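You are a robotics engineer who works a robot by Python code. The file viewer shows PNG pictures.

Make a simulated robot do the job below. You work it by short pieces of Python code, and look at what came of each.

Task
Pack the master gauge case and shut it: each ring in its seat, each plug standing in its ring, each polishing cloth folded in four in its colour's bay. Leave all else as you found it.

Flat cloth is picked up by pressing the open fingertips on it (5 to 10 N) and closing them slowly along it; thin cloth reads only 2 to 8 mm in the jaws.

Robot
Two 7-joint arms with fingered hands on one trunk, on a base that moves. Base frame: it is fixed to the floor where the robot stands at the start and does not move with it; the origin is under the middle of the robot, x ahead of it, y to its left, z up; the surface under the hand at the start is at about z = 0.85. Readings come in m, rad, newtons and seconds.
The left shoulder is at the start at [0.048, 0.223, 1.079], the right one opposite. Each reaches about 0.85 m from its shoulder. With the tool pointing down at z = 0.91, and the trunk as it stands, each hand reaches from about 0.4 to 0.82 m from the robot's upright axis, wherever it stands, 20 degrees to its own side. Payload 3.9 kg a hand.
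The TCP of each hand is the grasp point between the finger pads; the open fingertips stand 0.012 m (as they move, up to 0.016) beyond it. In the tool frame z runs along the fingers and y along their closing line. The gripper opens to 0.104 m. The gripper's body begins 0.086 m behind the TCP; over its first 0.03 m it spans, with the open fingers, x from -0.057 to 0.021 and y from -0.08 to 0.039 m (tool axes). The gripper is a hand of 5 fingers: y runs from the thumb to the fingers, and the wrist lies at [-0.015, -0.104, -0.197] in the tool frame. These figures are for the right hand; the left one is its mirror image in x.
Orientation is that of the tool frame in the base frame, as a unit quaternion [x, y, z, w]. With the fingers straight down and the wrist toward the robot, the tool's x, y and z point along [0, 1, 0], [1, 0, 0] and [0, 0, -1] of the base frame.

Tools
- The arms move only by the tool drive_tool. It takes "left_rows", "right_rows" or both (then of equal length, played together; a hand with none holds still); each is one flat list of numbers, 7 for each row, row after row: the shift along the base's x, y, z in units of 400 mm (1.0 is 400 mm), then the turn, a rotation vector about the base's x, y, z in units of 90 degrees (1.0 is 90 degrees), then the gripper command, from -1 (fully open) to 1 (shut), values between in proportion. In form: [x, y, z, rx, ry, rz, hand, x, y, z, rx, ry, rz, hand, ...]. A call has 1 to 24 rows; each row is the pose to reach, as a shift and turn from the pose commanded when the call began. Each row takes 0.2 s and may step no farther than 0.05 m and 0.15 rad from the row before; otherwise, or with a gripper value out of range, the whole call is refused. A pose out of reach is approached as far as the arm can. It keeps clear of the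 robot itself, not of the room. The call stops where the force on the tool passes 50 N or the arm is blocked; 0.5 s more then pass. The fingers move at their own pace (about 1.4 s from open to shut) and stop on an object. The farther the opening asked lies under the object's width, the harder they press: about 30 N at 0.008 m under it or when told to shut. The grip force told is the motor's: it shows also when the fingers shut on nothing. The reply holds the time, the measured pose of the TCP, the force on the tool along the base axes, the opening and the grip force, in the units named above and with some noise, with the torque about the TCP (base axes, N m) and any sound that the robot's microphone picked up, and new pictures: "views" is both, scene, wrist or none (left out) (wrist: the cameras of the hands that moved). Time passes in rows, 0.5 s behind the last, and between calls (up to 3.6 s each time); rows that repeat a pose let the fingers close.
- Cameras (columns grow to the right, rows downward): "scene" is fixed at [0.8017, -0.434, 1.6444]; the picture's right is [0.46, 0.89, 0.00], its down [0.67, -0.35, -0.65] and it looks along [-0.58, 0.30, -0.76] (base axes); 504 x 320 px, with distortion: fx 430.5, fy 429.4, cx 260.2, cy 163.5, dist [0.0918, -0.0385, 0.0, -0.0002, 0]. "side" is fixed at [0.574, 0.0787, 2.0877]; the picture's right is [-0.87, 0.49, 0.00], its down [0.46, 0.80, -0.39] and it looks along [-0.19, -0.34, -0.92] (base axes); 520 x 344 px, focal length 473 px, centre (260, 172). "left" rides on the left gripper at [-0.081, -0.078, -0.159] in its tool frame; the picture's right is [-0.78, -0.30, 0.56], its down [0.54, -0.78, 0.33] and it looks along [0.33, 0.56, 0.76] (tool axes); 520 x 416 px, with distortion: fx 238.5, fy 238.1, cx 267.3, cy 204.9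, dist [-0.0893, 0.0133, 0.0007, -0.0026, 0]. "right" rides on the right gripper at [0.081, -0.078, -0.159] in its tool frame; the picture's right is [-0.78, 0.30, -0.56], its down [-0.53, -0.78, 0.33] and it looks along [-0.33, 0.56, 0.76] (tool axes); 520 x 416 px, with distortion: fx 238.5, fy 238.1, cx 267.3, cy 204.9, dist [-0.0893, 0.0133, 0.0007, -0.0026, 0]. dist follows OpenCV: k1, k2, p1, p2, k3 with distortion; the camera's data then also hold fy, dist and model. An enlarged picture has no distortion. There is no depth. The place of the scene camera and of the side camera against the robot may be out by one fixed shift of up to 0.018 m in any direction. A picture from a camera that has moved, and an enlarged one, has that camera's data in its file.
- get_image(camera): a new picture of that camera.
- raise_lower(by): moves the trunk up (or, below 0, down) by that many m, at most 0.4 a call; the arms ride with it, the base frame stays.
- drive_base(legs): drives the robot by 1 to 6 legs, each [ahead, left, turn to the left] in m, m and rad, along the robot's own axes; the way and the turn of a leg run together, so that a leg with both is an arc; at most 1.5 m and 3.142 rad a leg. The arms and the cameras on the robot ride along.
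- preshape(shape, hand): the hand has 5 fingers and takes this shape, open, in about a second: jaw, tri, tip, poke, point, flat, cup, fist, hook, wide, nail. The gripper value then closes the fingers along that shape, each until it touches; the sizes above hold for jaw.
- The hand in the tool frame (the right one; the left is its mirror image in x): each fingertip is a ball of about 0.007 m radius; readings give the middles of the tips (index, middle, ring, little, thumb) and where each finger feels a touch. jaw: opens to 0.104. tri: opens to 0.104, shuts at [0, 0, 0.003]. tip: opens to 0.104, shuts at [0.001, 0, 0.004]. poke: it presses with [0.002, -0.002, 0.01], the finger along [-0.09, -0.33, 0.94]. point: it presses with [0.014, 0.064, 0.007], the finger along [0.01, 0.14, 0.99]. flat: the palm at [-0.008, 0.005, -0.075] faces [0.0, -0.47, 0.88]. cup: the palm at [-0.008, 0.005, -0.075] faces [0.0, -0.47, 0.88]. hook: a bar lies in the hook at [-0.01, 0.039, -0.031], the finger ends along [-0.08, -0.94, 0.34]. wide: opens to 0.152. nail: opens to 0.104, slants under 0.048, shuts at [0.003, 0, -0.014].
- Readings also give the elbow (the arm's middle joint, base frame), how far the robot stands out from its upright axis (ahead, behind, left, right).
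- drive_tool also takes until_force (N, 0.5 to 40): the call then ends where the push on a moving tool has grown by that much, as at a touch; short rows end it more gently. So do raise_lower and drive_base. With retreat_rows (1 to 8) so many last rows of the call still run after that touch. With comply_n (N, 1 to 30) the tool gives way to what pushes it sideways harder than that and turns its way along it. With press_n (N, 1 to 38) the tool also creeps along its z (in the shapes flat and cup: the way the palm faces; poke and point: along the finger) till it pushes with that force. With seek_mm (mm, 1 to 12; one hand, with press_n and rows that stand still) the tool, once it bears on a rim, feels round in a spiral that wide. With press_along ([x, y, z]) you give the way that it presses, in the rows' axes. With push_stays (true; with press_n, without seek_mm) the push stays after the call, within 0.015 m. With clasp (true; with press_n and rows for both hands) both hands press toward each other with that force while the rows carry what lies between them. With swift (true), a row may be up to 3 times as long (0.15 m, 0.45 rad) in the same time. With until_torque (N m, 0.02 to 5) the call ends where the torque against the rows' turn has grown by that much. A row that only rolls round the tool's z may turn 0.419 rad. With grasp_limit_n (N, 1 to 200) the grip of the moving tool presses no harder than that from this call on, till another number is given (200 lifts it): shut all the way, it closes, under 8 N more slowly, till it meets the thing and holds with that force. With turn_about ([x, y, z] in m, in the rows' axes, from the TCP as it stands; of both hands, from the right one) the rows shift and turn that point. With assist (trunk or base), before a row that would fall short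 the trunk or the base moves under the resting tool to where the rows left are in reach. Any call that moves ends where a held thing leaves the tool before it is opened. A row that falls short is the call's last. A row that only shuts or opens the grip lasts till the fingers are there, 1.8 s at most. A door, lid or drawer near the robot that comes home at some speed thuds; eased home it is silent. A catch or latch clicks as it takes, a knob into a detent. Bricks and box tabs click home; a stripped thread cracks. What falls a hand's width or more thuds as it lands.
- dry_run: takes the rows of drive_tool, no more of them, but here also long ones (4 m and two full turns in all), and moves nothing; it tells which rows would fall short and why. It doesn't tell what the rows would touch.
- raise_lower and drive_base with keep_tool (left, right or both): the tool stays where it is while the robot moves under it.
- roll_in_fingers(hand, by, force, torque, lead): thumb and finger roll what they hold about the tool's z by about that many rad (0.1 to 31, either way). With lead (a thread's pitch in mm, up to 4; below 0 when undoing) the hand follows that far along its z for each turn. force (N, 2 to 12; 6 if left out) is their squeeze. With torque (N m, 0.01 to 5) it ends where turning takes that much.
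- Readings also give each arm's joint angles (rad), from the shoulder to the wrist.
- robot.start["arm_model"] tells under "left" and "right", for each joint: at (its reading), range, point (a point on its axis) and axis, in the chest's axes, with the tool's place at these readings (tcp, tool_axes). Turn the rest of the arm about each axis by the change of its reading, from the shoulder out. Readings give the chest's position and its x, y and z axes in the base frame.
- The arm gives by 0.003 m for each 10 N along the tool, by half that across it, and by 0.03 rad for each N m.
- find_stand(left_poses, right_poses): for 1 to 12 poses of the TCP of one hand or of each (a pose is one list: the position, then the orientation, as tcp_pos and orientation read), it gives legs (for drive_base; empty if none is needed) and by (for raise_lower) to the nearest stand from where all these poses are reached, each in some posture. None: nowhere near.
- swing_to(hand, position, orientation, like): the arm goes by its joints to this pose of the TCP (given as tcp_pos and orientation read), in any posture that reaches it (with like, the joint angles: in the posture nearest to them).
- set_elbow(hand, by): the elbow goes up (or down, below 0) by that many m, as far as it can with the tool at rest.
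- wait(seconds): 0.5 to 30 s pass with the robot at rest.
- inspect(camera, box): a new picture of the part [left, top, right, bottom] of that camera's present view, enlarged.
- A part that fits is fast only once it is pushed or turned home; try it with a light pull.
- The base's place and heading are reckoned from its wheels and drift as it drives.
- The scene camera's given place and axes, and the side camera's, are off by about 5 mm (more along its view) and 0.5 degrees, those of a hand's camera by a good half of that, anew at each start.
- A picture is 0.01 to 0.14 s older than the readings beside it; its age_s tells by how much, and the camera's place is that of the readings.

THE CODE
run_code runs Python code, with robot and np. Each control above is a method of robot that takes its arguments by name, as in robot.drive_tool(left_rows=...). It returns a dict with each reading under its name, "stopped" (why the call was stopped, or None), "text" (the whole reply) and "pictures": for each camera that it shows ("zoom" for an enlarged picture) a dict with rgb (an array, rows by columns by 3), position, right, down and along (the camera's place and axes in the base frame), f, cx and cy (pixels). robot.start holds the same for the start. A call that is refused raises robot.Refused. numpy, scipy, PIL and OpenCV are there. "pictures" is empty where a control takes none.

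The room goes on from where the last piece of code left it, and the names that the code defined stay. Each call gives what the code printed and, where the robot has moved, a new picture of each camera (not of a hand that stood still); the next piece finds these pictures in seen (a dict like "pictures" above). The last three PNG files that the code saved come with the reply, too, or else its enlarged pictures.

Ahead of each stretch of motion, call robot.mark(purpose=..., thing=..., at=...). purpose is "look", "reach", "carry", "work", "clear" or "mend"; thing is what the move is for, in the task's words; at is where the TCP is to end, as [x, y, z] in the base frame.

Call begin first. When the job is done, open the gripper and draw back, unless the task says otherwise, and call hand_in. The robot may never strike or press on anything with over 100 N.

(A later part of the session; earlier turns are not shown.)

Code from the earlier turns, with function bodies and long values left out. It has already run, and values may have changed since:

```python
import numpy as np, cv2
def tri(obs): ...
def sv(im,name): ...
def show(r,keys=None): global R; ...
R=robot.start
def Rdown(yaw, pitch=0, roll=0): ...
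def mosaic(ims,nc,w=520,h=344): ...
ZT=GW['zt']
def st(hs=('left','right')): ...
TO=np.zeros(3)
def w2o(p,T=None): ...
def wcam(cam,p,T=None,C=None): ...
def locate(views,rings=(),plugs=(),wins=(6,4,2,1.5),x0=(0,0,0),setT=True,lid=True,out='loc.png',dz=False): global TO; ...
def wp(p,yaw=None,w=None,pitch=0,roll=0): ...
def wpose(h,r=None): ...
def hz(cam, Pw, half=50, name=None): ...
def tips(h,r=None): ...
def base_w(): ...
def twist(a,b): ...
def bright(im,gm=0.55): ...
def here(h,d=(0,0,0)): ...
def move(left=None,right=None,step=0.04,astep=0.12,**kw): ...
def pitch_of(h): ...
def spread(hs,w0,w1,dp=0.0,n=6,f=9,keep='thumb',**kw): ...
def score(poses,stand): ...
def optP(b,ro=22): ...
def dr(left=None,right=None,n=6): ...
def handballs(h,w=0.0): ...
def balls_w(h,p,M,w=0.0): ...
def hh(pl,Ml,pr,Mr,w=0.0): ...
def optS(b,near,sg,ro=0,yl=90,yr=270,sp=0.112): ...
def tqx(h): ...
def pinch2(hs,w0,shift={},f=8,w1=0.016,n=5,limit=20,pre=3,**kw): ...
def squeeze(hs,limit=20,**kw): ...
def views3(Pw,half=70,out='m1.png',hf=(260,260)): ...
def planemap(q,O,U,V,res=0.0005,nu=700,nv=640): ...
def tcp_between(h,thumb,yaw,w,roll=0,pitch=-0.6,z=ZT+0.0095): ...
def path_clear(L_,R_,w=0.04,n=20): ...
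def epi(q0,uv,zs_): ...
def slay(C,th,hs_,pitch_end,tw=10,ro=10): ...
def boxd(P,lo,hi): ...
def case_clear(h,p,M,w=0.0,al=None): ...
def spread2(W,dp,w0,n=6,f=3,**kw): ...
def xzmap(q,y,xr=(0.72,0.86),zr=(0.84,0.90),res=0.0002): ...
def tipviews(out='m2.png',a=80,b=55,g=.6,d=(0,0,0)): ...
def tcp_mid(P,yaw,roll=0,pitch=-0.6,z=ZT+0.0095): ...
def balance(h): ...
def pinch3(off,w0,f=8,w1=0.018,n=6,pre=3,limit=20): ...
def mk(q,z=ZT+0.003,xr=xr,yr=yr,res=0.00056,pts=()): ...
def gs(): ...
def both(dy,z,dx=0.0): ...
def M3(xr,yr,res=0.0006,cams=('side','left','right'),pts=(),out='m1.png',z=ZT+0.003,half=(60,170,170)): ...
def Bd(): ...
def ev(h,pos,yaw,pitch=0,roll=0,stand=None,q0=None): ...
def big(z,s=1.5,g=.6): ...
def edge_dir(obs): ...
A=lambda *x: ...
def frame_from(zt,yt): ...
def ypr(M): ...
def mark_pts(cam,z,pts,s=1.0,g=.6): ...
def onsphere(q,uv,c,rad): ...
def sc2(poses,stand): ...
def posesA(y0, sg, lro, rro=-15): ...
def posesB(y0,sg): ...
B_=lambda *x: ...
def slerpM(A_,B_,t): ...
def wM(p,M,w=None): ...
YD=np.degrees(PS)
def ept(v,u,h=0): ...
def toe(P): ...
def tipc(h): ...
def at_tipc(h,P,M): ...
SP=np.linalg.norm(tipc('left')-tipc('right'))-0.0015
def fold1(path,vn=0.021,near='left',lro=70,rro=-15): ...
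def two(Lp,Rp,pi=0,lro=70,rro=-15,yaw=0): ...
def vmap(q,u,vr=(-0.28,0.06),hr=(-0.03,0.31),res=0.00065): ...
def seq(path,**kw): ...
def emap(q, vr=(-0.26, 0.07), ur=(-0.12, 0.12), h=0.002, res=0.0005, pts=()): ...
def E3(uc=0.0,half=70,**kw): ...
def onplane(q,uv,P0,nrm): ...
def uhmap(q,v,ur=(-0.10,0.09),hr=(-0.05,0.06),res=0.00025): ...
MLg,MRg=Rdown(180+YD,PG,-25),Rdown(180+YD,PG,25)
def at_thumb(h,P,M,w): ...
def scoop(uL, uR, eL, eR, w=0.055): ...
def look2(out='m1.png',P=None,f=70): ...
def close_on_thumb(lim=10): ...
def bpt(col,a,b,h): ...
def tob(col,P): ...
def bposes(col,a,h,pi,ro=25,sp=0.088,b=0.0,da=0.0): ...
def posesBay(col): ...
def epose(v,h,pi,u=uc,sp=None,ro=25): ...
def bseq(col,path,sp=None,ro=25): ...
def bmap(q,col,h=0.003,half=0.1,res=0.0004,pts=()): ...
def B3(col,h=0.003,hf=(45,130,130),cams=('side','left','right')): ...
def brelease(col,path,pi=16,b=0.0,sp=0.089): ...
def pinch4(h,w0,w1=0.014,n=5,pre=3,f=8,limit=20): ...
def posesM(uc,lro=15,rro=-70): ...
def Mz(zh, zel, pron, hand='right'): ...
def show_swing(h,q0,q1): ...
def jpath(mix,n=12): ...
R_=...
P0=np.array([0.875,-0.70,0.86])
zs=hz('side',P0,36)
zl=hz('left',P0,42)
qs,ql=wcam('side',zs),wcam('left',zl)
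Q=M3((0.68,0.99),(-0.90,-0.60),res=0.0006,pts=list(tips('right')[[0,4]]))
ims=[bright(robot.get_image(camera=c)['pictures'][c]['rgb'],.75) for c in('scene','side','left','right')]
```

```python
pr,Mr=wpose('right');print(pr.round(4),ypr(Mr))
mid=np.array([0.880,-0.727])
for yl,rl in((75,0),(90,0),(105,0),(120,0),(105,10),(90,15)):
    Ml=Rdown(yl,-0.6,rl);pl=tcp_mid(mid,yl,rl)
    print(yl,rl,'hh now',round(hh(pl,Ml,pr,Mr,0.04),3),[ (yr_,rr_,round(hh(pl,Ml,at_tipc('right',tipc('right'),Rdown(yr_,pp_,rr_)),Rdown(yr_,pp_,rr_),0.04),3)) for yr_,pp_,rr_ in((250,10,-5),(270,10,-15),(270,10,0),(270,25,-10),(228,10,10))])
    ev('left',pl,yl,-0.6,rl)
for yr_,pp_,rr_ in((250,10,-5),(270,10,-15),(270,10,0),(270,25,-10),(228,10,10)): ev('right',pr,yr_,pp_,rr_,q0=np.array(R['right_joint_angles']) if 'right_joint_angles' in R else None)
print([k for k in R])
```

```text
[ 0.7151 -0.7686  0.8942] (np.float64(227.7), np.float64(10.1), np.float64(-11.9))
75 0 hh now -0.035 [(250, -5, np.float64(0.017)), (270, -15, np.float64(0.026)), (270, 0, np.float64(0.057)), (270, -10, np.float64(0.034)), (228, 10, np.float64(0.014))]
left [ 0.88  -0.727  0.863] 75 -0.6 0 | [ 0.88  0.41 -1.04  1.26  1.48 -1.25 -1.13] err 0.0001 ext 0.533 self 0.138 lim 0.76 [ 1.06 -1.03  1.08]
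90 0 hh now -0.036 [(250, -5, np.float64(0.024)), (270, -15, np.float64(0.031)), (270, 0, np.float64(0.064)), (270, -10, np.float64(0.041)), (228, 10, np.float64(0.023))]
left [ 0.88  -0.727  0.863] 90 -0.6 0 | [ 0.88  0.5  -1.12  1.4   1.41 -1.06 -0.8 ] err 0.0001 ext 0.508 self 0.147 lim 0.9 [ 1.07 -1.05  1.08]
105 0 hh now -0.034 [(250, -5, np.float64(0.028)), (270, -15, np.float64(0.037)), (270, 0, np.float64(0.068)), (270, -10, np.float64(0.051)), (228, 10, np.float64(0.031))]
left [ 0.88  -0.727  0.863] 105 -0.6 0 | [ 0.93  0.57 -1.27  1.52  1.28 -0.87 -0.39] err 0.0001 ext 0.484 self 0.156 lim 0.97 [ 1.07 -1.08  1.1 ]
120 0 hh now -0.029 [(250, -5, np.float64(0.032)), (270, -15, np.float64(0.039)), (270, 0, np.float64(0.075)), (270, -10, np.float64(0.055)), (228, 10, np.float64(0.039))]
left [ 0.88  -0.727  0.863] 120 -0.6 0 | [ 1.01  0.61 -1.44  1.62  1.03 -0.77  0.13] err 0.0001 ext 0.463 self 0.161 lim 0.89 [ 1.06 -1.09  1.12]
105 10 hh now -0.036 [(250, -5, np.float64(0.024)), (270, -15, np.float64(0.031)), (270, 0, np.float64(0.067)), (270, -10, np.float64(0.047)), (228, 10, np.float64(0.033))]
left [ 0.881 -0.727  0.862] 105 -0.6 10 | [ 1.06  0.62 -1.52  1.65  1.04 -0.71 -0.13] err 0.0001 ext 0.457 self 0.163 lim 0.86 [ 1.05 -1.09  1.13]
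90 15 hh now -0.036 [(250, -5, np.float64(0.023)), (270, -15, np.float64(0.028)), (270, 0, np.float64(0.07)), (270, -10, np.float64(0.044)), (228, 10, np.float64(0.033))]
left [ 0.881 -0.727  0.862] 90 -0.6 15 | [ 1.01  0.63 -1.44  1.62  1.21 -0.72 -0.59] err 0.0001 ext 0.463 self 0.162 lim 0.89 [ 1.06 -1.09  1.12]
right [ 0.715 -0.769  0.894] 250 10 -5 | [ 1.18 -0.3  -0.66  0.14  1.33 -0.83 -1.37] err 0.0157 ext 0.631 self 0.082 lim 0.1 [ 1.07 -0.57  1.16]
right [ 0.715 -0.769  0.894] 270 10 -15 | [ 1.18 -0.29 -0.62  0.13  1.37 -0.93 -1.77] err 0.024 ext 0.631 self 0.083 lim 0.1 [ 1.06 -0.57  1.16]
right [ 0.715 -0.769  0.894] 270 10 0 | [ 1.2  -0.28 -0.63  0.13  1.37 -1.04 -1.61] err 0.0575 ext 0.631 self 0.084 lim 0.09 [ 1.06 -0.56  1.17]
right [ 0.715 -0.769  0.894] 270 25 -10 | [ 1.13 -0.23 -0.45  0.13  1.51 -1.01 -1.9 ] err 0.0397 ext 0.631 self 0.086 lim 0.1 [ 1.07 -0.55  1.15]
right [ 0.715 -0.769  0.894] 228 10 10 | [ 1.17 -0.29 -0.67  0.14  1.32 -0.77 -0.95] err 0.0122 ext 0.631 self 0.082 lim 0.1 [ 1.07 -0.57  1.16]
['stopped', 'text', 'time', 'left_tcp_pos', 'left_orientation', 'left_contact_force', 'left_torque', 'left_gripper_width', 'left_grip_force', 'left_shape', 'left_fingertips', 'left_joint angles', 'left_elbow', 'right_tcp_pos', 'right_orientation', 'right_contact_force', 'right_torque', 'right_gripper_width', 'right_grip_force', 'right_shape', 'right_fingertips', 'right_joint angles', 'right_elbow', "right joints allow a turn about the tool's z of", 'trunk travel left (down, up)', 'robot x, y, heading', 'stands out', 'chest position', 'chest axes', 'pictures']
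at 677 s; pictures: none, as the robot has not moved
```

```python
print(R['trunk travel left (down, up)'],R['stands out'],R['chest position'],Bd())
qR=np.array(R['right_joint angles'])
for stand in (Bd(),(1.30,-0.72,173.2),(1.30,-0.74,185),(1.33,-0.75,188),(1.30,-0.78,190)):
    print(np.round(stand,3))
    for yr_,pp_,rr_ in((255,10,-5),(270,10,-10),(270,10,0),(240,10,0)): ev('right',pr,yr_,pp_,rr_,stand=stand,q0=qR)
    ev('left',tcp_mid(mid,105,0),105,-0.6,0,stand=stand)
```

```text
[-0.379, 0.012] [0.665, 0.31, 0.585, 0.278] [1.419, -0.7482, 1.2654] (np.float64(1.3528655918882382), np.float64(-0.7203166380150833), np.float64(173.20737382698826))
[  1.353  -0.72  173.207]
right [ 0.715 -0.769  0.894] 255 10 -5 | [ 1.21 -0.28 -1.06  0.13  1.76 -0.85 -1.45] err 0.0231 ext 0.631 self 0.082 lim 0.1 [ 1.06 -0.57  1.17]
right [ 0.715 -0.769  0.894] 270 10 -10 | [ 1.21 -0.27 -1.05  0.13  1.79 -0.94 -1.72] err 0.035 ext 0.631 self 0.083 lim 0.09 [ 1.06 -0.57  1.17]
right [ 0.715 -0.769  0.894] 270 10 0 | [ 1.23 -0.26 -1.06  0.13  1.8  -1.01 -1.62] err 0.0575 ext 0.631 self 0.084 lim 0.09 [ 1.06 -0.57  1.17]
right [ 0.715 -0.769  0.894] 240 10 0 | [ 1.21 -0.28 -1.1   0.13  1.73 -0.76 -1.17] err 0.0115 ext 0.631 self 0.081 lim 0.1 [ 1.07 -0.57  1.16]
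left [ 0.88  -0.727  0.863] 105 -0.6 0 | [ 0.93  0.57 -1.27  1.52  1.28 -0.87 -0.39] err 0.0001 ext 0.484 self 0.156 lim 0.97 [ 1.07 -1.08  1.1 ]
[  1.3   -0.72 173.2 ]
right [ 0.715 -0.769  0.894] 255 10 -5 | [ 1.12 -0.06 -1.22  0.63  1.69 -0.84 -1.12] err 0.0001 ext 0.612 self 0.097 lim 0.34 [ 1.02 -0.5   1.13]
right [ 0.715 -0.769  0.894] 270 10 -10 | [ 1.15 -0.18 -1.1   0.35  1.76 -1.01 -1.57] err 0.0003 ext 0.627 self 0.088 lim 0.22 [ 1.01 -0.54  1.15]
right [ 0.715 -0.769  0.894] 270 10 0 | [ 1.21 -0.27 -1.06  0.13  1.79 -1.12 -1.6 ] err 0.0206 ext 0.631 self 0.083 lim 0.1 [ 1.01 -0.57  1.17]
right [ 0.715 -0.769  0.894] 240 10 0 | [ 1.13  0.02 -1.36  0.79  1.59 -0.68 -0.66] err 0.0001 ext 0.597 self 0.104 lim 0.42 [ 1.02 -0.48  1.13]
left [ 0.88  -0.727  0.863] 105 -0.6 0 | [ 0.97  0.66 -1.42  1.74  1.16 -0.8  -0.16] err 0.0001 ext 0.438 self 0.165 lim 0.78 [ 1.02 -1.1   1.11]
[  1.3   -0.74 185.  ]
right [ 0.715 -0.769  0.894] 255 10 -5 | [ 1.09  0.36 -1.31  1.05  1.67 -0.72 -0.86] err 0.0001 ext 0.565 self 0.136 lim 0.76 [ 0.98 -0.45  1.13]
right [ 0.715 -0.769  0.894] 270 10 -10 | [ 1.06  0.3  -1.19  0.93  1.76 -0.89 -1.26] err 0.0001 ext 0.581 self 0.129 lim 0.71 [ 0.98 -0.47  1.12]
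right [ 0.715 -0.769  0.894] 270 10 0 | [ 1.11  0.16 -1.1   0.61  1.82 -1.11 -1.36] err 0.0001 ext 0.613 self 0.118 lim 0.56 [ 0.97 -0.51  1.13]
right [ 0.715 -0.769  0.894] 240 10 0 | [ 1.16  0.41 -1.49  1.15  1.53 -0.55 -0.37] err 0.0 ext 0.551 self 0.141 lim 0.81 [ 0.98 -0.43  1.14]
left [ 0.88  -0.727  0.863] 105 -0.6 0 | [ 0.97  0.35 -1.38  1.52  1.21 -0.9  -0.34] err 0.0001 ext 0.484 self 0.134 lim 0.75 [ 1.06 -1.08  1.09]
[  1.33  -0.75 188.  ]
right [ 0.715 -0.769  0.894] 255 10 -5 | [ 1.08  0.38 -1.23  0.94  1.71 -0.77 -0.97] err 0.0001 ext 0.58 self 0.137 lim 0.78 [ 1.   -0.47  1.13]
right [ 0.715 -0.769  0.894] 270 10 -10 | [ 1.07  0.31 -1.12  0.79  1.79 -0.94 -1.36] err 0.0001 ext 0.596 self 0.131 lim 0.71 [ 1.   -0.49  1.12]
right [ 0.715 -0.769  0.894] 270 10 0 | [ 1.17  0.11 -1.03  0.32  1.84 -1.19 -1.53] err 0.0003 ext 0.628 self 0.115 lim 0.29 [ 0.98 -0.56  1.15]
right [ 0.715 -0.769  0.894] 240 10 0 | [ 1.13  0.43 -1.39  1.05  1.6  -0.6  -0.51] err 0.0 ext 0.565 self 0.143 lim 0.83 [ 1.   -0.45  1.14]
left [ 0.88  -0.727  0.863] 105 -0.6 0 | [ 0.96  0.2  -1.3   1.32  1.25 -0.96 -0.5 ] err 0.0001 ext 0.523 self 0.117 lim 0.6 [ 1.09 -1.06  1.08]
[  1.3   -0.78 190.  ]
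right [ 0.715 -0.769  0.894] 255 10 -5 | [ 1.06  0.59 -1.3   1.21  1.7  -0.69 -0.84] err 0.0001 ext 0.541 self 0.156 lim 0.99 [ 0.98 -0.44  1.13]
right [ 0.715 -0.769  0.894] 270 10 -10 | [ 1.01  0.54 -1.17  1.11  1.79 -0.86 -1.24] err 0.0001 ext 0.557 self 0.151 lim 0.94 [ 0.98 -0.46  1.12]
right [ 0.715 -0.769  0.894] 270 10 0 | [ 1.05  0.42 -1.11  0.86  1.86 -1.09 -1.29] err 0.0001 ext 0.589 self 0.141 lim 0.83 [ 0.97 -0.49  1.12]
right [ 0.715 -0.769  0.894] 240 10 0 | [ 1.15  0.63 -1.5   1.3   1.55 -0.51 -0.35] err 0.0 ext 0.525 self 0.162 lim 1.03 [ 0.97 -0.43  1.15]
left [ 0.88  -0.727  0.863] 105 -0.6 0 | [ 0.97  0.14 -1.39  1.37  1.19 -0.93 -0.37] err 0.0001 ext 0.513 self 0.111 lim 0.54 [ 1.07 -1.08  1.08]
at 677 s; pictures: none, as the robot has not moved
```

```python
print(MLg.round(2),ypr(MLg),ypr(MRg),YD,SP)
qL=np.array(R['left_joint angles'])
ub=0.15
for stand in ((1.34,-0.82,190),(1.36,-0.84,190),(1.36,-0.82,195)):
    print(np.round(stand,3))
    for yr_,pp_,rr_ in((255,10,-5),(265,10,-10)): ev('right',pr,yr_,pp_,rr_,stand=stand,q0=qR)
    ev('left',tcp_mid(mid,105,0),105,-0.6,0,stand=stand)
    ev('left',ept(0,ub,0.268),90+YD,0,40,stand=stand)
    ev('right',ept(-0.21,ub,0.268),270+YD,0,-15,stand=stand,q0=qR)
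    ev('left',ept(0.02,ub-0.24,0.03),90+YD,30,40,stand=stand)
    ev('right',ept(-0.19,ub-0.24,0.03),270+YD,-30,-30,stand=stand,q0=qR)
    ev('left',ept(0.02,ub-0.24,-0.04),*ypr(MLg),stand=stand)
    ev('left',ept(0.024,ub-0.034,0.021),90+YD,-40,70,stand=stand)
    ev('right',ept(-0.19,ub-0.034,0.021),270+YD,40,-15,stand=stand,q0=qR)
```

```text
[[-0.4  -0.03 -0.92]
 [-0.92 -0.    0.4 ]
 [-0.01  1.   -0.03]] (np.float64(181.5), np.float64(88.0), np.float64(-25.0)) (np.float64(181.5), np.float64(88.0), np.float64(25.0)) 1.4896902673401404 0.21731573840864368
[  1.34  -0.82 190.  ]
right [ 0.715 -0.769  0.894] 255 10 -5 | [ 1.03  0.54 -1.15  0.99  1.79 -0.83 -1.08] err 0.0001 ext 0.574 self 0.152 lim 0.95 [ 1.02 -0.5   1.13]
right [ 0.715 -0.769  0.894] 265 10 -10 | [ 1.02  0.52 -1.1   0.94  1.82 -0.91 -1.32] err 0.0001 ext 0.58 self 0.15 lim 0.9 [ 1.01 -0.5   1.12]
left [ 0.88  -0.727  0.863] 105 -0.6 0 | [ 0.97 -0.05 -1.29  1.08  1.2  -0.96 -0.52] err 0.0001 ext 0.561 self 0.091 lim 0.35 [ 1.09 -1.05  1.09]
left [ 0.96  -0.75   1.118] 91.48969026734014 0 40 | [ 1.54  0.23 -1.5   2.1   0.83 -1.08  0.08] err 0.0 ext 0.349 self 0.136 lim 0.41 [ 1.06 -1.15  1.26]
right [ 0.75  -0.756  1.118] 271.48969026734017 0 -15 | [ 1.49  0.72 -1.29  1.38  1.78 -1.16 -0.91] err 0.0 ext 0.512 self 0.173 lim 0.84 [ 1.   -0.45  1.25]
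left [ 0.986 -0.989  0.88 ] 91.48969026734014 30 40 | [ 0.57  1.02 -1.34  1.84  0.02  0.32  0.17] err 0.0001 ext 0.413 self 0.195 lim 0.67 [ 1.31 -1.33  1.11]
right [ 0.776 -0.995  0.88 ] 271.48969026734017 -30 -30 | [ 1.32 -0.21 -1.84  0.7   1.23 -0.91 -0.61] err 0.0 ext 0.606 self 0.09 lim 0.19 [ 1.01 -0.74  1.18]
left [ 0.986 -0.989  0.81 ] 181.5 88.0 -25.0 | [ 0.67  0.26 -2.47  0.84 -1.36 -2.    2.91] err 0.0001 ext 0.591 self 0.112 lim 0.0 [ 1.2  -1.15  1.01]
left [ 0.985 -0.783  0.871] 91.48969026734014 -40 70 | [ 1.2  -0.07 -2.22  1.86  0.04 -1.39 -0.05] err 0.0 ext 0.409 self 0.1 lim 0.34 [ 1.07 -1.06  1.14]
right [ 0.771 -0.789  0.871] 271.48969026734017 40 -15 | [ 0.6   0.42 -0.51  0.93  2.06 -1.08 -1.88] err 0.0001 ext 0.582 self 0.131 lim 0.8 [ 1.09 -0.51  1.03]
[  1.36  -0.84 190.  ]
right [ 0.715 -0.769  0.894] 255 10 -5 | [ 1.04  0.5  -1.09  0.84  1.82 -0.9  -1.21] err 0.0001 ext 0.592 self 0.149 lim 0.8 [ 1.03 -0.53  1.13]
right [ 0.715 -0.769  0.894] 265 10 -10 | [ 1.05  0.48 -1.04  0.78  1.84 -0.98 -1.44] err 0.0001 ext 0.598 self 0.146 lim 0.74 [ 1.03 -0.54  1.13]
left [ 0.88  -0.727  0.863] 105 -0.6 0 | [ 0.98 -0.17 -1.23  0.89  1.2  -0.97 -0.62] err 0.0001 ext 0.586 self 0.08 lim 0.23 [ 1.11 -1.04  1.09]
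left [ 0.96  -0.75   1.118] 91.48969026734014 0 40 | [ 1.54  0.17 -1.5   1.99  0.85 -1.05  0.04] err 0.0 ext 0.377 self 0.13 lim 0.52 [ 1.07 -1.15  1.26]
right [ 0.75  -0.756  1.118] 271.48969026734017 0 -15 | [ 1.48  0.71 -1.25  1.27  1.8  -1.21 -1.  ] err 0.0 ext 0.53 self 0.172 lim 0.8 [ 1.02 -0.47  1.25]
left [ 0.986 -0.989  0.88 ] 91.48969026734014 30 40 | [ 0.62  0.95 -1.36  1.81 -0.    0.27  0.21] err 0.0001 ext 0.422 self 0.189 lim 0.71 [ 1.31 -1.34  1.1 ]
right [ 0.776 -0.995  0.88 ] 271.48969026734017 -30 -30 | [ 1.32 -0.17 -1.82  0.68  1.25 -0.9  -0.68] err 0.0 ext 0.608 self 0.093 lim 0.23 [ 1.02 -0.75  1.18]
left [ 0.986 -0.989  0.81 ] 181.5 88.0 -25.0 | [ 0.68  0.2  -2.48  0.79 -1.31 -1.97  2.93] err 0.0001 ext 0.597 self 0.105 lim 0.04 [ 1.21 -1.15  1.  ]
left [ 0.985 -0.783  0.871] 91.48969026734014 -40 70 | [ 1.21 -0.11 -2.19  1.77  0.09 -1.33 -0.07] err 0.0 ext 0.431 self 0.096 lim 0.29 [ 1.09 -1.06  1.14]
right [ 0.771 -0.789  0.871] 271.48969026734017 40 -15 | [ 0.68  0.41 -0.52  0.76  2.1  -1.15 -1.95] err 0.0001 ext 0.599 self 0.132 lim 0.73 [ 1.09 -0.54  1.04]
[  1.36  -0.82 195.  ]
right [ 0.715 -0.769  0.894] 255 10 -5 | [ 1.01  0.63 -1.11  0.98  1.81 -0.83 -1.1 ] err 0.0001 ext 0.575 self 0.159 lim 0.94 [ 1.02 -0.5   1.13]
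right [ 0.715 -0.769  0.894] 265 10 -10 | [ 1.    0.6  -1.06  0.93  1.84 -0.91 -1.34] err 0.0001 ext 0.581 self 0.157 lim 0.89 [ 1.02 -0.51  1.12]
left [ 0.88  -0.727  0.863] 105 -0.6 0 | [ 0.97 -0.24 -1.2   0.82  1.22 -1.   -0.73] err 0.0002 ext 0.594 self 0.073 lim 0.16 [ 1.13 -1.02  1.09]
left [ 0.96  -0.75   1.118] 91.48969026734014 0 40 | [ 1.54  0.15 -1.5   1.98  0.89 -0.99 -0.04] err 0.0 ext 0.381 self 0.129 lim 0.54 [ 1.1  -1.15  1.26]
right [ 0.75  -0.756  1.118] 271.48969026734017 0 -15 | [ 1.48  0.82 -1.28  1.37  1.79 -1.17 -0.92] err 0.0 ext 0.513 self 0.18 lim 0.84 [ 1.01 -0.45  1.25]
left [ 0.986 -0.989  0.88 ] 91.48969026734014 30 40 | [ 0.76  0.9  -1.49  1.73 -0.03  0.35  0.27] err 0.0 ext 0.44 self 0.184 lim 0.79 [ 1.32 -1.32  1.11]
right [ 0.776 -0.995  0.88 ] 271.48969026734017 -30 -30 | [ 1.33 -0.11 -1.84  0.72  1.24 -0.91 -0.6 ] err 0.0 ext 0.603 self 0.099 lim 0.29 [ 1.   -0.74  1.19]
left [ 0.986 -0.989  0.81 ] 181.5 88.0 -25.0 | [ 0.64  0.22 -2.3   0.71 -1.52 -1.85  3.  ] err 0.0014 ext 0.605 self 0.105 lim 0.0 [ 1.25 -1.14  1.  ]
left [ 0.985 -0.783  0.871] 91.48969026734014 -40 70 | [ 1.22 -0.11 -2.2   1.78  0.06 -1.27 -0.11] err 0.0 ext 0.428 self 0.097 lim 0.29 [ 1.11 -1.07  1.14]
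right [ 0.771 -0.789  0.871] 271.48969026734017 40 -15 | [ 0.57  0.48 -0.44  0.92  2.08 -1.08 -1.89] err 0.0001 ext 0.583 self 0.138 lim 0.78 [ 1.09 -0.51  1.03]
at 677 s; pictures: none, as the robot has not moved
```

```python
import linecache
ks=[k for k in linecache.cache if not k.endswith('.py')]
print(len(ks),ks[:3],ks[-3:])
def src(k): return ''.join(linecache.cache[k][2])
hits=[k for k in ks if 'scoop(' in src(k) or 'close_on_thumb(' in src(k)]
print(hits)
```

```text
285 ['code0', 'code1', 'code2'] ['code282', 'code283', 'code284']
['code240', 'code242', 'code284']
at 677 s; pictures: none, as the robot has not moved
```

```python
to=np.array([1.355,-0.83,np.radians(190)])
leg=twist(base_w(),to);print(leg)
robot.mark(purpose='reach',thing='red polishing cloth',at=w2o(here('right')).tolist())
r=show(robot.drive_base(legs=[leg],keep_tool='both'));print(Bd());gs()
pL=robot.get_image(camera='left')['pictures']['left'];pR=robot.get_image(camera='right')['pictures']['right']
x=locate([('left',pL),('right',pR)],wins=(12,8,4,2,1.5));print(TO,Bd(),here('left'),here('right'))
print(R['left_joint angles'],R['right_joint angles'])
```

```text
[0.0009393809242872071, 0.11009375419001724, 0.29308661677562986]
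(np.float64(1.3552469742423658), np.float64(-0.8274052882917743), np.float64(-170.56730325150568))
left [ 0.8078 -0.9496  1.0509] w 0.0588 g 0.1 tips d [-0.0004  0.0751  0.0009] F [-0.4, 0.2, -0.4]
right [ 0.7164 -0.7582  0.8954] w 0.0 g 4.7 tips d [0.0023 0.0143 0.0011] F [-0.1, 0.5, 0.1]
fit n=1036 med=0.49 inl=0.80 [0.0014 0.001  0.009 ]
TO [-0.0746 -0.0473  0.0481] robot in world [ 1.3567 -0.8264] -2.9679
[-0.07459617 -0.04734817  0.04807155] (np.float64(1.3566916589858082), np.float64(-0.8263703814537466), np.float64(-170.04977429729655)) [ 0.81036805 -0.95346972  1.0509    ] [ 0.71720424 -0.7629264   0.8954    ]
[1.098, 0.564, -1.143, 1.197, 2.183, -0.824, 0.072] [1.227, 0.668, -1.637, 1.353, 0.85, -0.468, 0.38]
at 681 s; pictures: scene, right, left, side, loc.png
```

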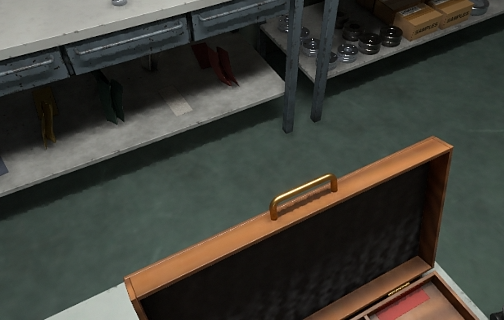

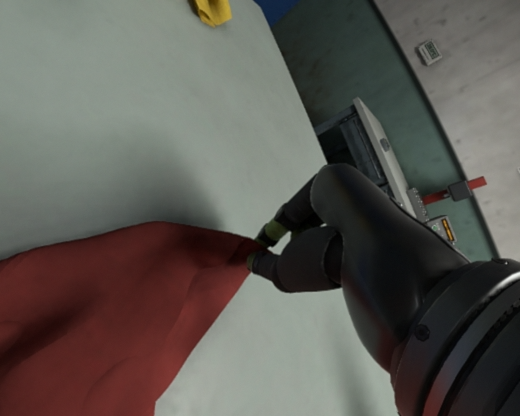

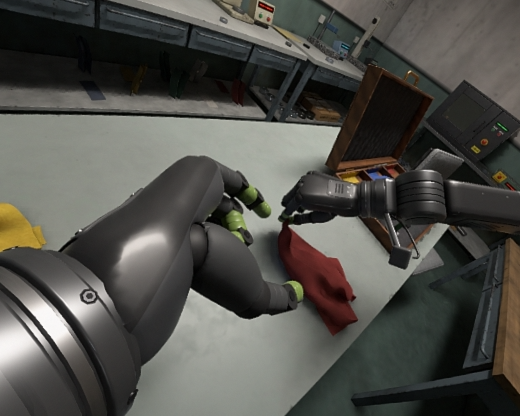

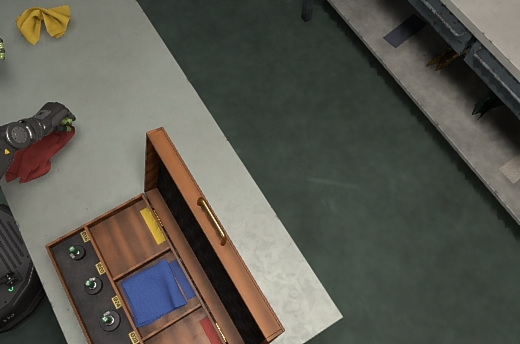

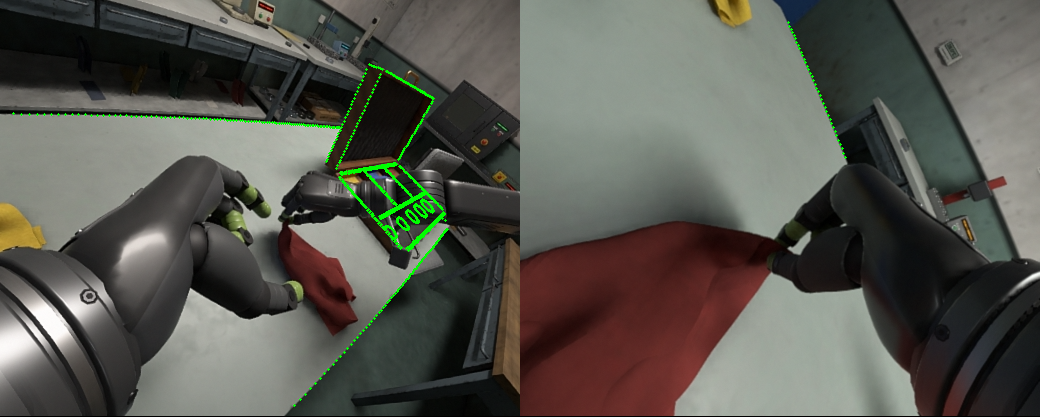

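```python
Mr1=Rdown(262,10,-8);tr=tipc('right')
R_=[wM(at_tipc('right',tr+[0.004,0.002,0.003],Mr1),Mr1)]*1
Ml1=Rdown(95,-0.6,0);pl1=tcp_mid([0.880,-0.735],95,0)+[0,0,0.06]
pl,Ml=wpose('left')
L_=[wM([0.85,-0.87,0.985],slerpM(Ml,Ml1,0.6),0.045),wM(pl1,Ml1,0.036)]
R2=[wM(at_tipc('right',tr+[0.003,0.002,0.002],Rdown(256,10,-8)),Rdown(256,10,-8))]+R_
print(path_clear(L_,R2,0.04,n=30),dr(L_,R2,n=16))
robot.mark(purpose='reach',thing='red polishing cloth',at=L_[-1][0].tolist())
r=move(L_,R2,step=0.03,astep=0.11,quiet=True);gs()
Q=M3((0.78,0.99),(-0.85,-0.62),res=0.00045,pts=list(tips('left')[[0,4]]),z=ZT+0.012,half=(50,120,200))
views3([0.88,-0.71,ZT+0.01],half=40,out='m2.png',hf=(110,200))
```

```text
0.008272589811521229 every row is in reach
left [ 0.8798 -0.7383  0.9213] w 0.0342 g 0.0 tips d [0.0009 0.0518 0.0005] F [-0.5, -0.1, -0.3]
right [ 0.7209 -0.7614  0.8974] w 0.0 g 5.1 tips d [0.003  0.0149 0.0008] F [-0.3, 0.0, -1.0]
at 685 s; pictures: scene, right, left, side, m1.png, m2.png
```

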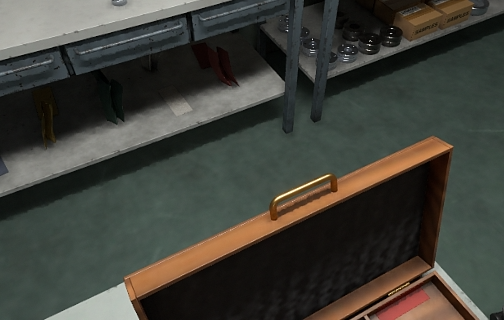

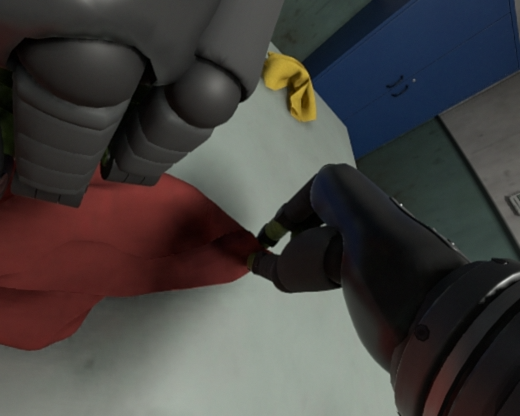

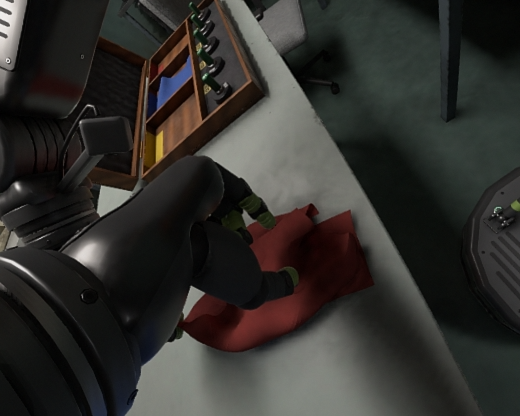

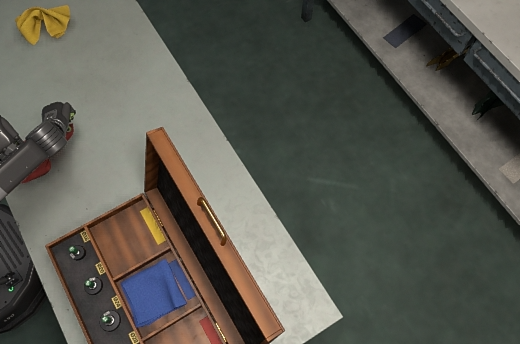

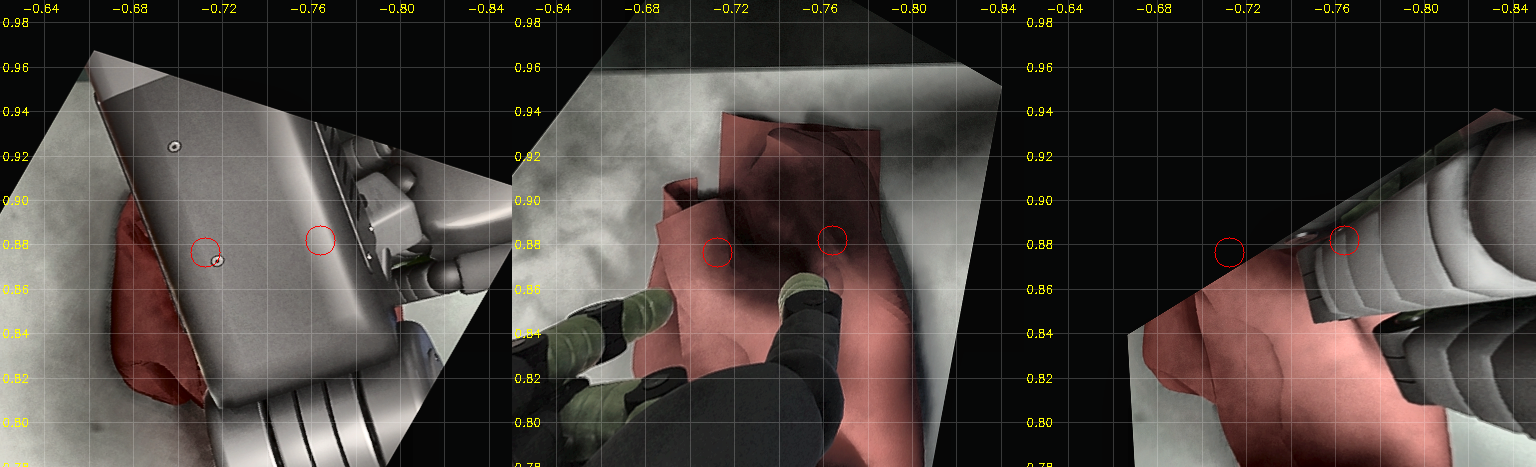

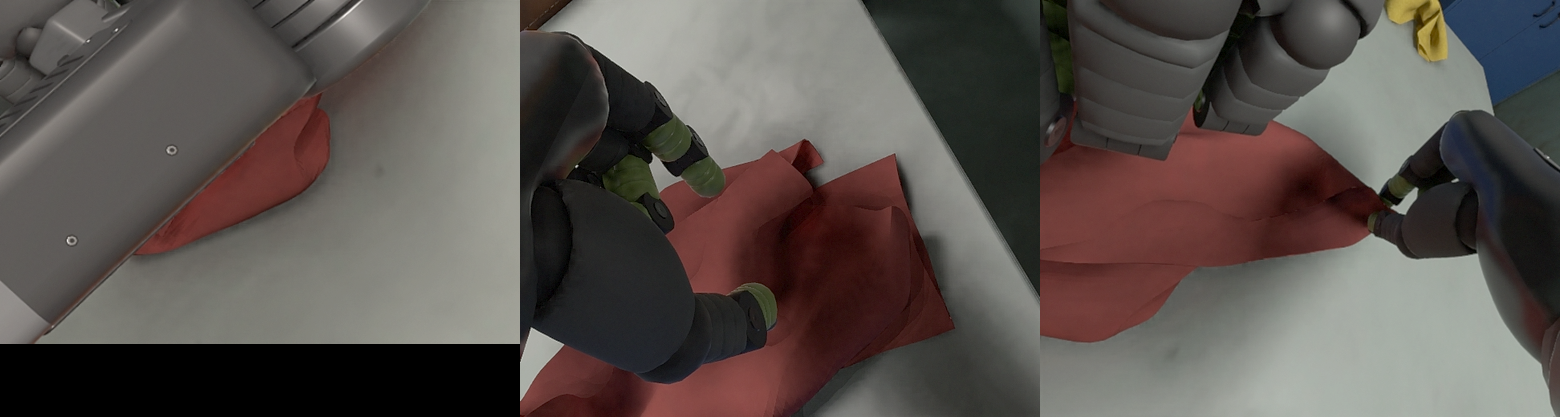

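```python
tg=tcp_mid([0.880,-0.741],98,0,z=ZT+0.0105)
Ml1=Rdown(98,-0.6,0);print(hh(tg,Ml1,*wpose('right'),0.035))
robot.mark(purpose='reach',thing='red polishing cloth',at=w2o(tg).tolist())
r=move([wM(tg+[0,0,0.02],Ml1,0.034),wM(tg,Ml1,0.034)],step=0.018,quiet=True);gs();print(tips('left')[[0,4]].round(4))
z1=hz('left',tipc('left'),80)
pinch4('left',0.034,f=6,limit=20)
z2=hz('left',tipc('left'),80)
sv(np.hstack([big(z1,1.4,.55),big(z2,1.4,.55)]),'m1.png')
```

```text
0.05223023972552947
left [ 0.8799 -0.7406  0.8652] w 0.0331 g 0.1 tips d [-0.0007  0.0505  0.0005] F [0.3, 1.3, 0.3]
right [ 0.7205 -0.761   0.8979] w 0.0 g 4.6 tips d [0.003  0.0149 0.0008] F [-0.2, -0.3, 0.2]
[[ 0.8774 -0.7159  0.8613]
 [ 0.8835 -0.7661  0.8622]]
left F tool [-0.1  0.6 -7.5] torque tool [-0.066 -0.046  0.03 ] tips z [0.8586 0.8598] [-0.0017, 0.0068, 0.0025] [-0.0013, -0.0085, 0.0013] None
left F tool [ 0.8  0.9 -4.6] torque tool [ 0.002 -0.03  -0.01 ] tips z [0.8599 0.8588] [-0.0015, 0.0026, 0.0003] [0.0017, -0.0041, 0.0014] None
left [ 0.8796 -0.7403  0.8602] w 0.0061 20.3
at 692 s; pictures: scene, left, side, m1.png
```

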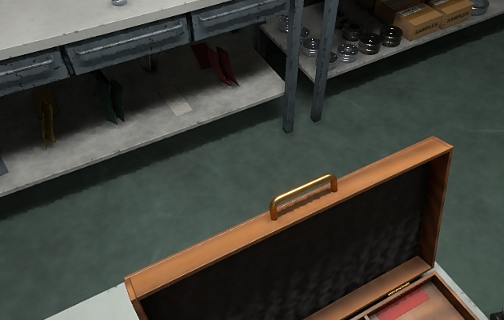

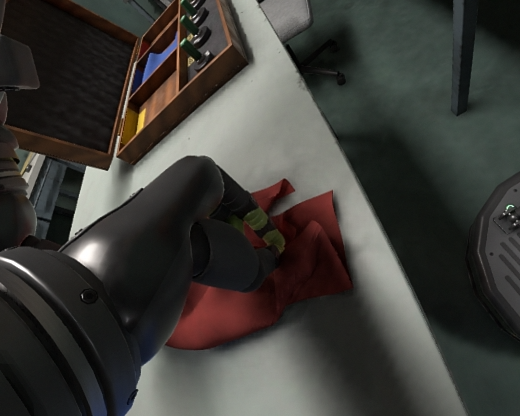

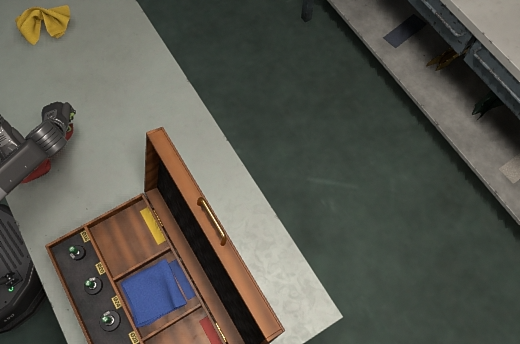

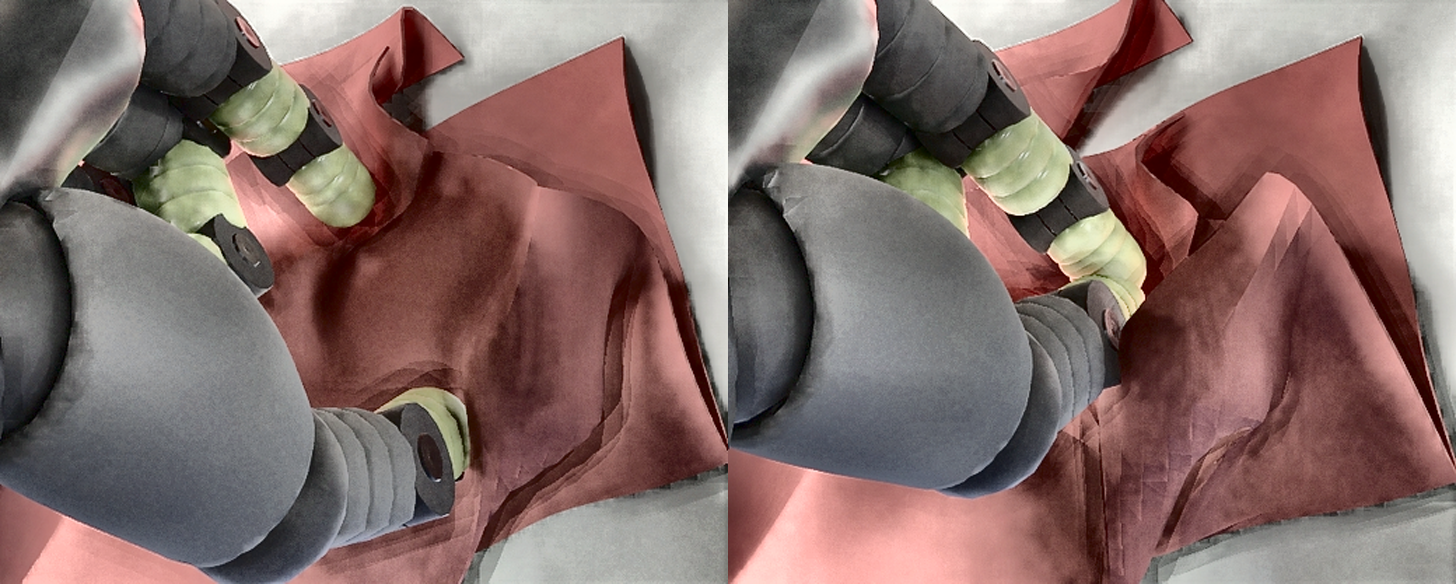

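```python
pl,Ml=wpose('left');pr,Mr=wpose('right')
L_=[wM(pl+[0,0,0.012],Ml),wM(pl+[0.012,-0.01,0.085],Rdown(95,0,5))];R_=[wM(pr+[0,0,0.005],Mr),wM(pr+[0.004,0.0,0.055],Rdown(265,6,-8))]
print(path_clear(L_,R_,0.0))
robot.mark(purpose='work',thing='red polishing cloth',at=L_[-1][0].tolist())
r=move(L_,R_,step=0.012,quiet=True);gs()
z1=hz('left',tipc('left')-[0,0,0.03],120);z2=hz('right',tipc('left')-[0,0,0.05],200)
sv(np.hstack([big(z1,1.4,.55),big(z2,1.4,.55)]),'m1.png')
```

```text
0.038258288268326376
STOPPED: stopped in row 4 (left hand): the held thing left the tool; the commanded pose is now the measured one
left [ 0.8804 -0.7414  0.8765] w 0.0 g 14.1 tips d [-0.0026  0.0115  0.0016] F [0.2, 0.2, 0.3]
right [ 0.7211 -0.7621  0.9104] w 0.0 g 4.9 tips d [0.003  0.0149 0.0008] F [0.2, -0.3, -0.4]
at 693 s; pictures: scene, right, left, side, m1.png
```

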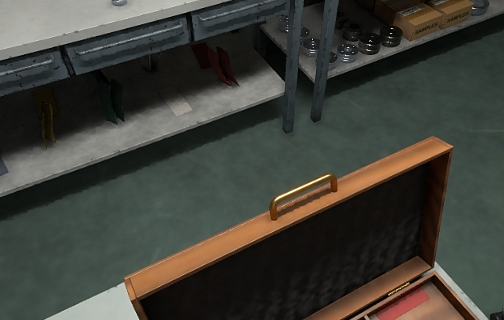

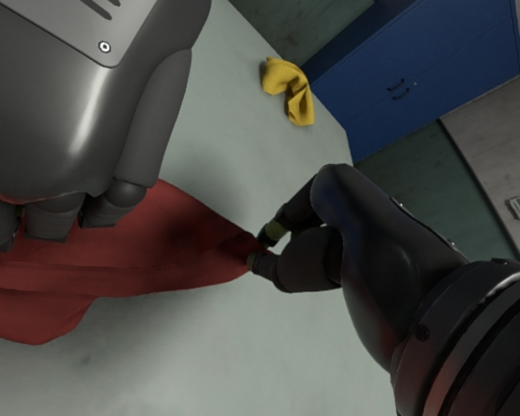

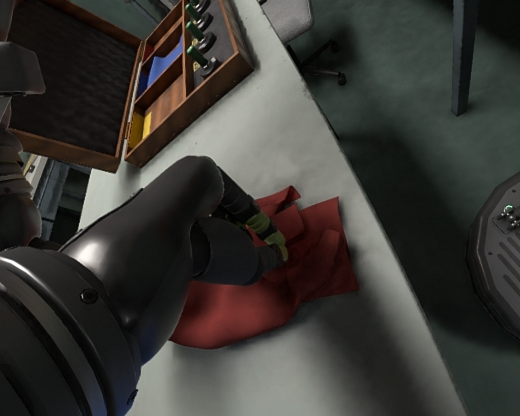

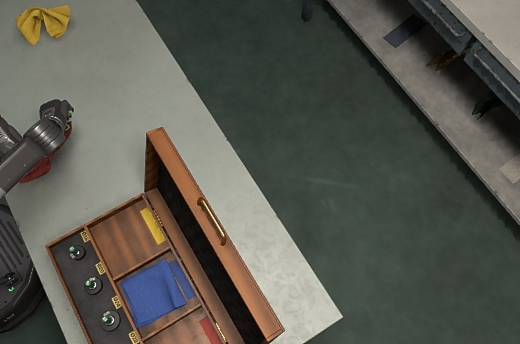

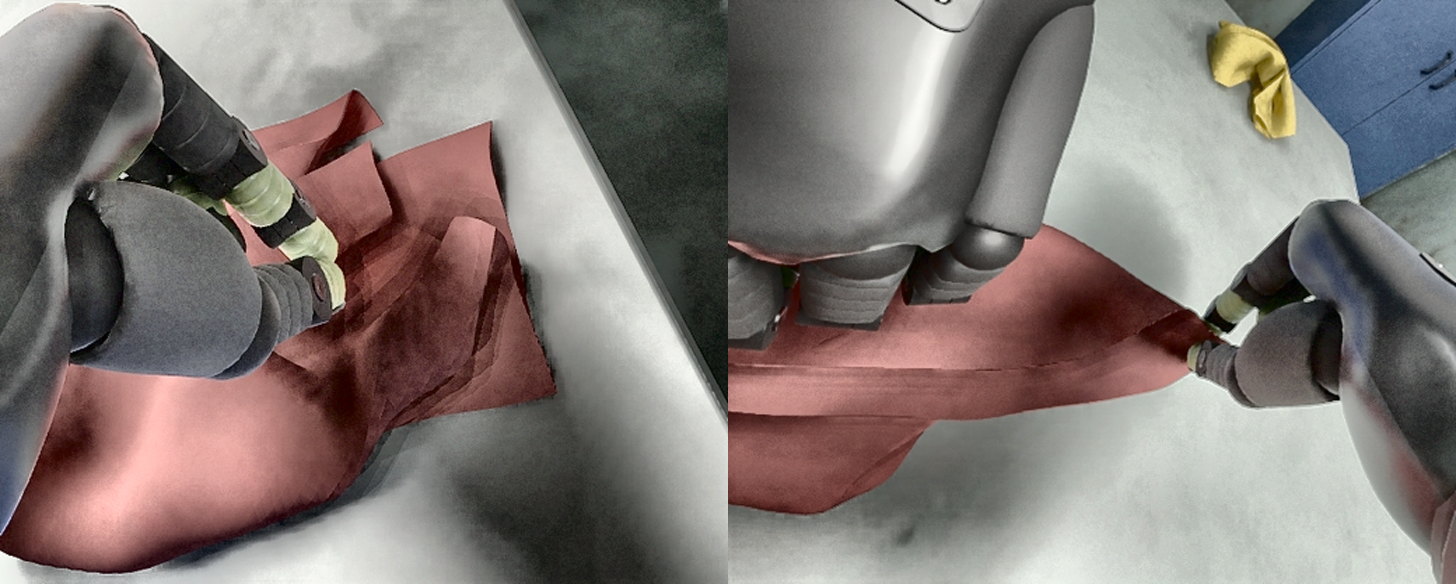

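```python
Pc=np.array([0.895,-0.705,ZT+0.012])
za=hz('left',Pc,60);qa=wcam('left',za)
pl,Ml=wpose('left')
tg=np.array([0.876,-0.722,0.915])
print(hh(tg,Ml,*wpose('right'),0.04))
robot.mark(purpose='mend',thing='red polishing cloth',at=w2o(tg).tolist())
r=move([wM(pl+[0,0.002,0.018],Ml,0.012),wM(tg,Ml,0.04)],step=0.016,quiet=True);gs()
zb=hz('left',Pc,55);qb=wcam('left',zb)
sv(np.hstack([big(za,1.5,.55),big(zb,1.5,.55)]),'m1.png')
zr=hz('right',Pc,150); sv(big(zr,1.5,.55),'m2.png')
```

```text
0.010934058888382558
left [ 0.8763 -0.7206  0.9142] w 0.0357 g 0.0 tips d [0.001  0.0536 0.0005] F [-0.8, -0.6, -0.6]
right [ 0.7213 -0.7621  0.9108] w 0.0 g 5.3 tips d [0.003  0.0149 0.0008] F [0.0, 0.6, -1.7]
at 694 s; pictures: scene, left, side, m1.png, m2.png
```

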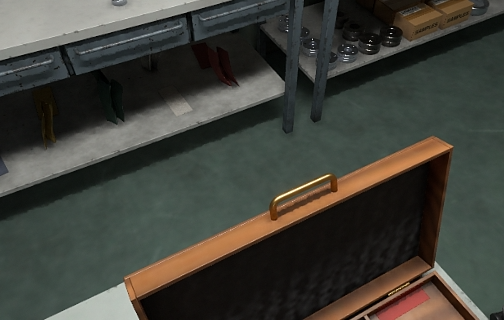

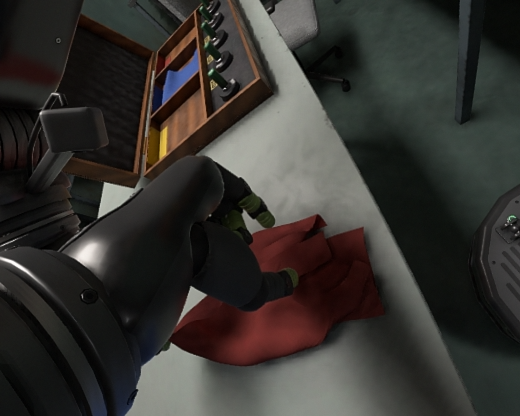

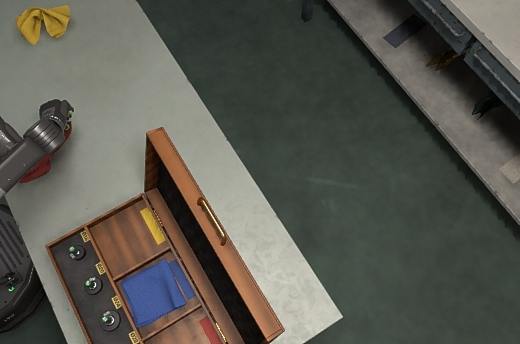

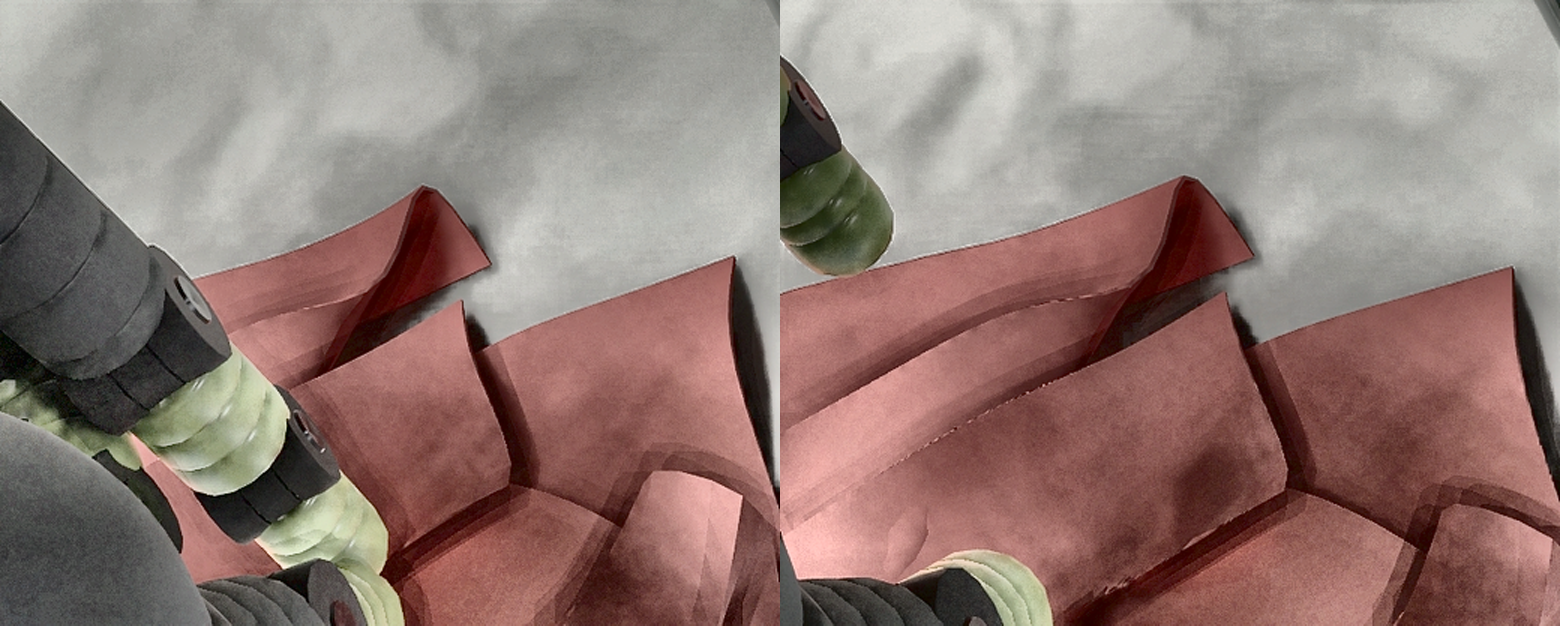

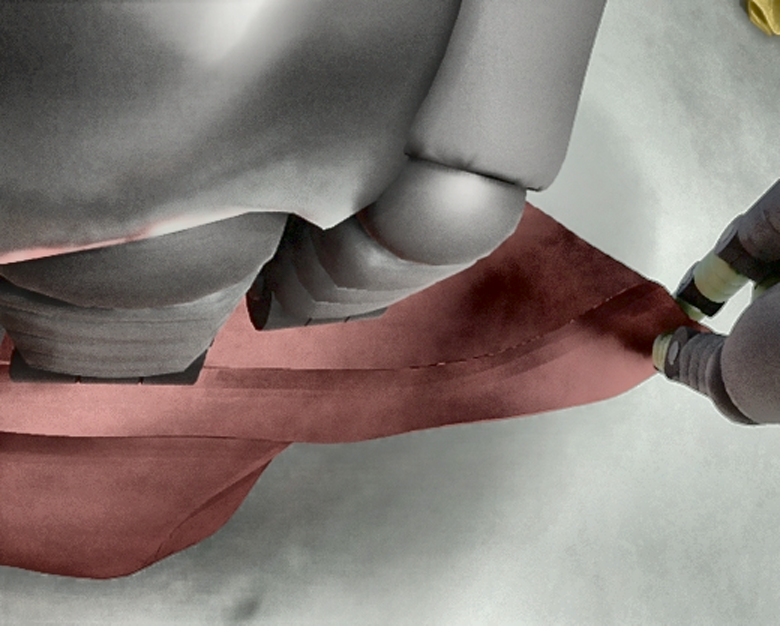

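```python
for nm,a,b in(('eb',(462,299),(446,292)),('ridge end',(511,470),(507,470)),('D',(734,257),(732,267)),('ea',(491,266),(473,256)),('ea roll',(425,186),(405,177)),('hump',(742,496),(760,532)),('hump2',(655,471),(665,508))):
    P,e=tri([(qa,B_(*a)),(qb,B_(*b))]);print(nm,(P-[0,0,ZT]).round(4),e)
ql=wcam('left',hz('left',[0.88,-0.73,ZT],110))
sv(np.hstack([mk(ql,z,(0.80,0.97),(-0.82,-0.66),0.0003,list(tips('left')[[0,4]])) for z in(ZT+0.003,ZT+0.012)]),'m1.png')
```

```text
eb [ 0.9014 -0.7016  0.0011] [0.0005, 0.0005]
ridge end [ 9.006e-01 -7.284e-01 -6.000e-04] [0.0002, 0.0002]
D [ 0.9387 -0.7133 -0.001 ] [0.0005, 0.0005]
ea [ 0.9059 -0.6968 -0.0024] [0.0004, 0.0004]
ea roll [ 0.9029 -0.6848  0.0065] [0.0006, 0.0006]
hump [ 0.9312 -0.7489  0.0128] [0.0007, 0.0007]
hump2 [ 0.923  -0.7434  0.0161] [0.0011, 0.0011]
at 694 s; pictures: m1.png
```

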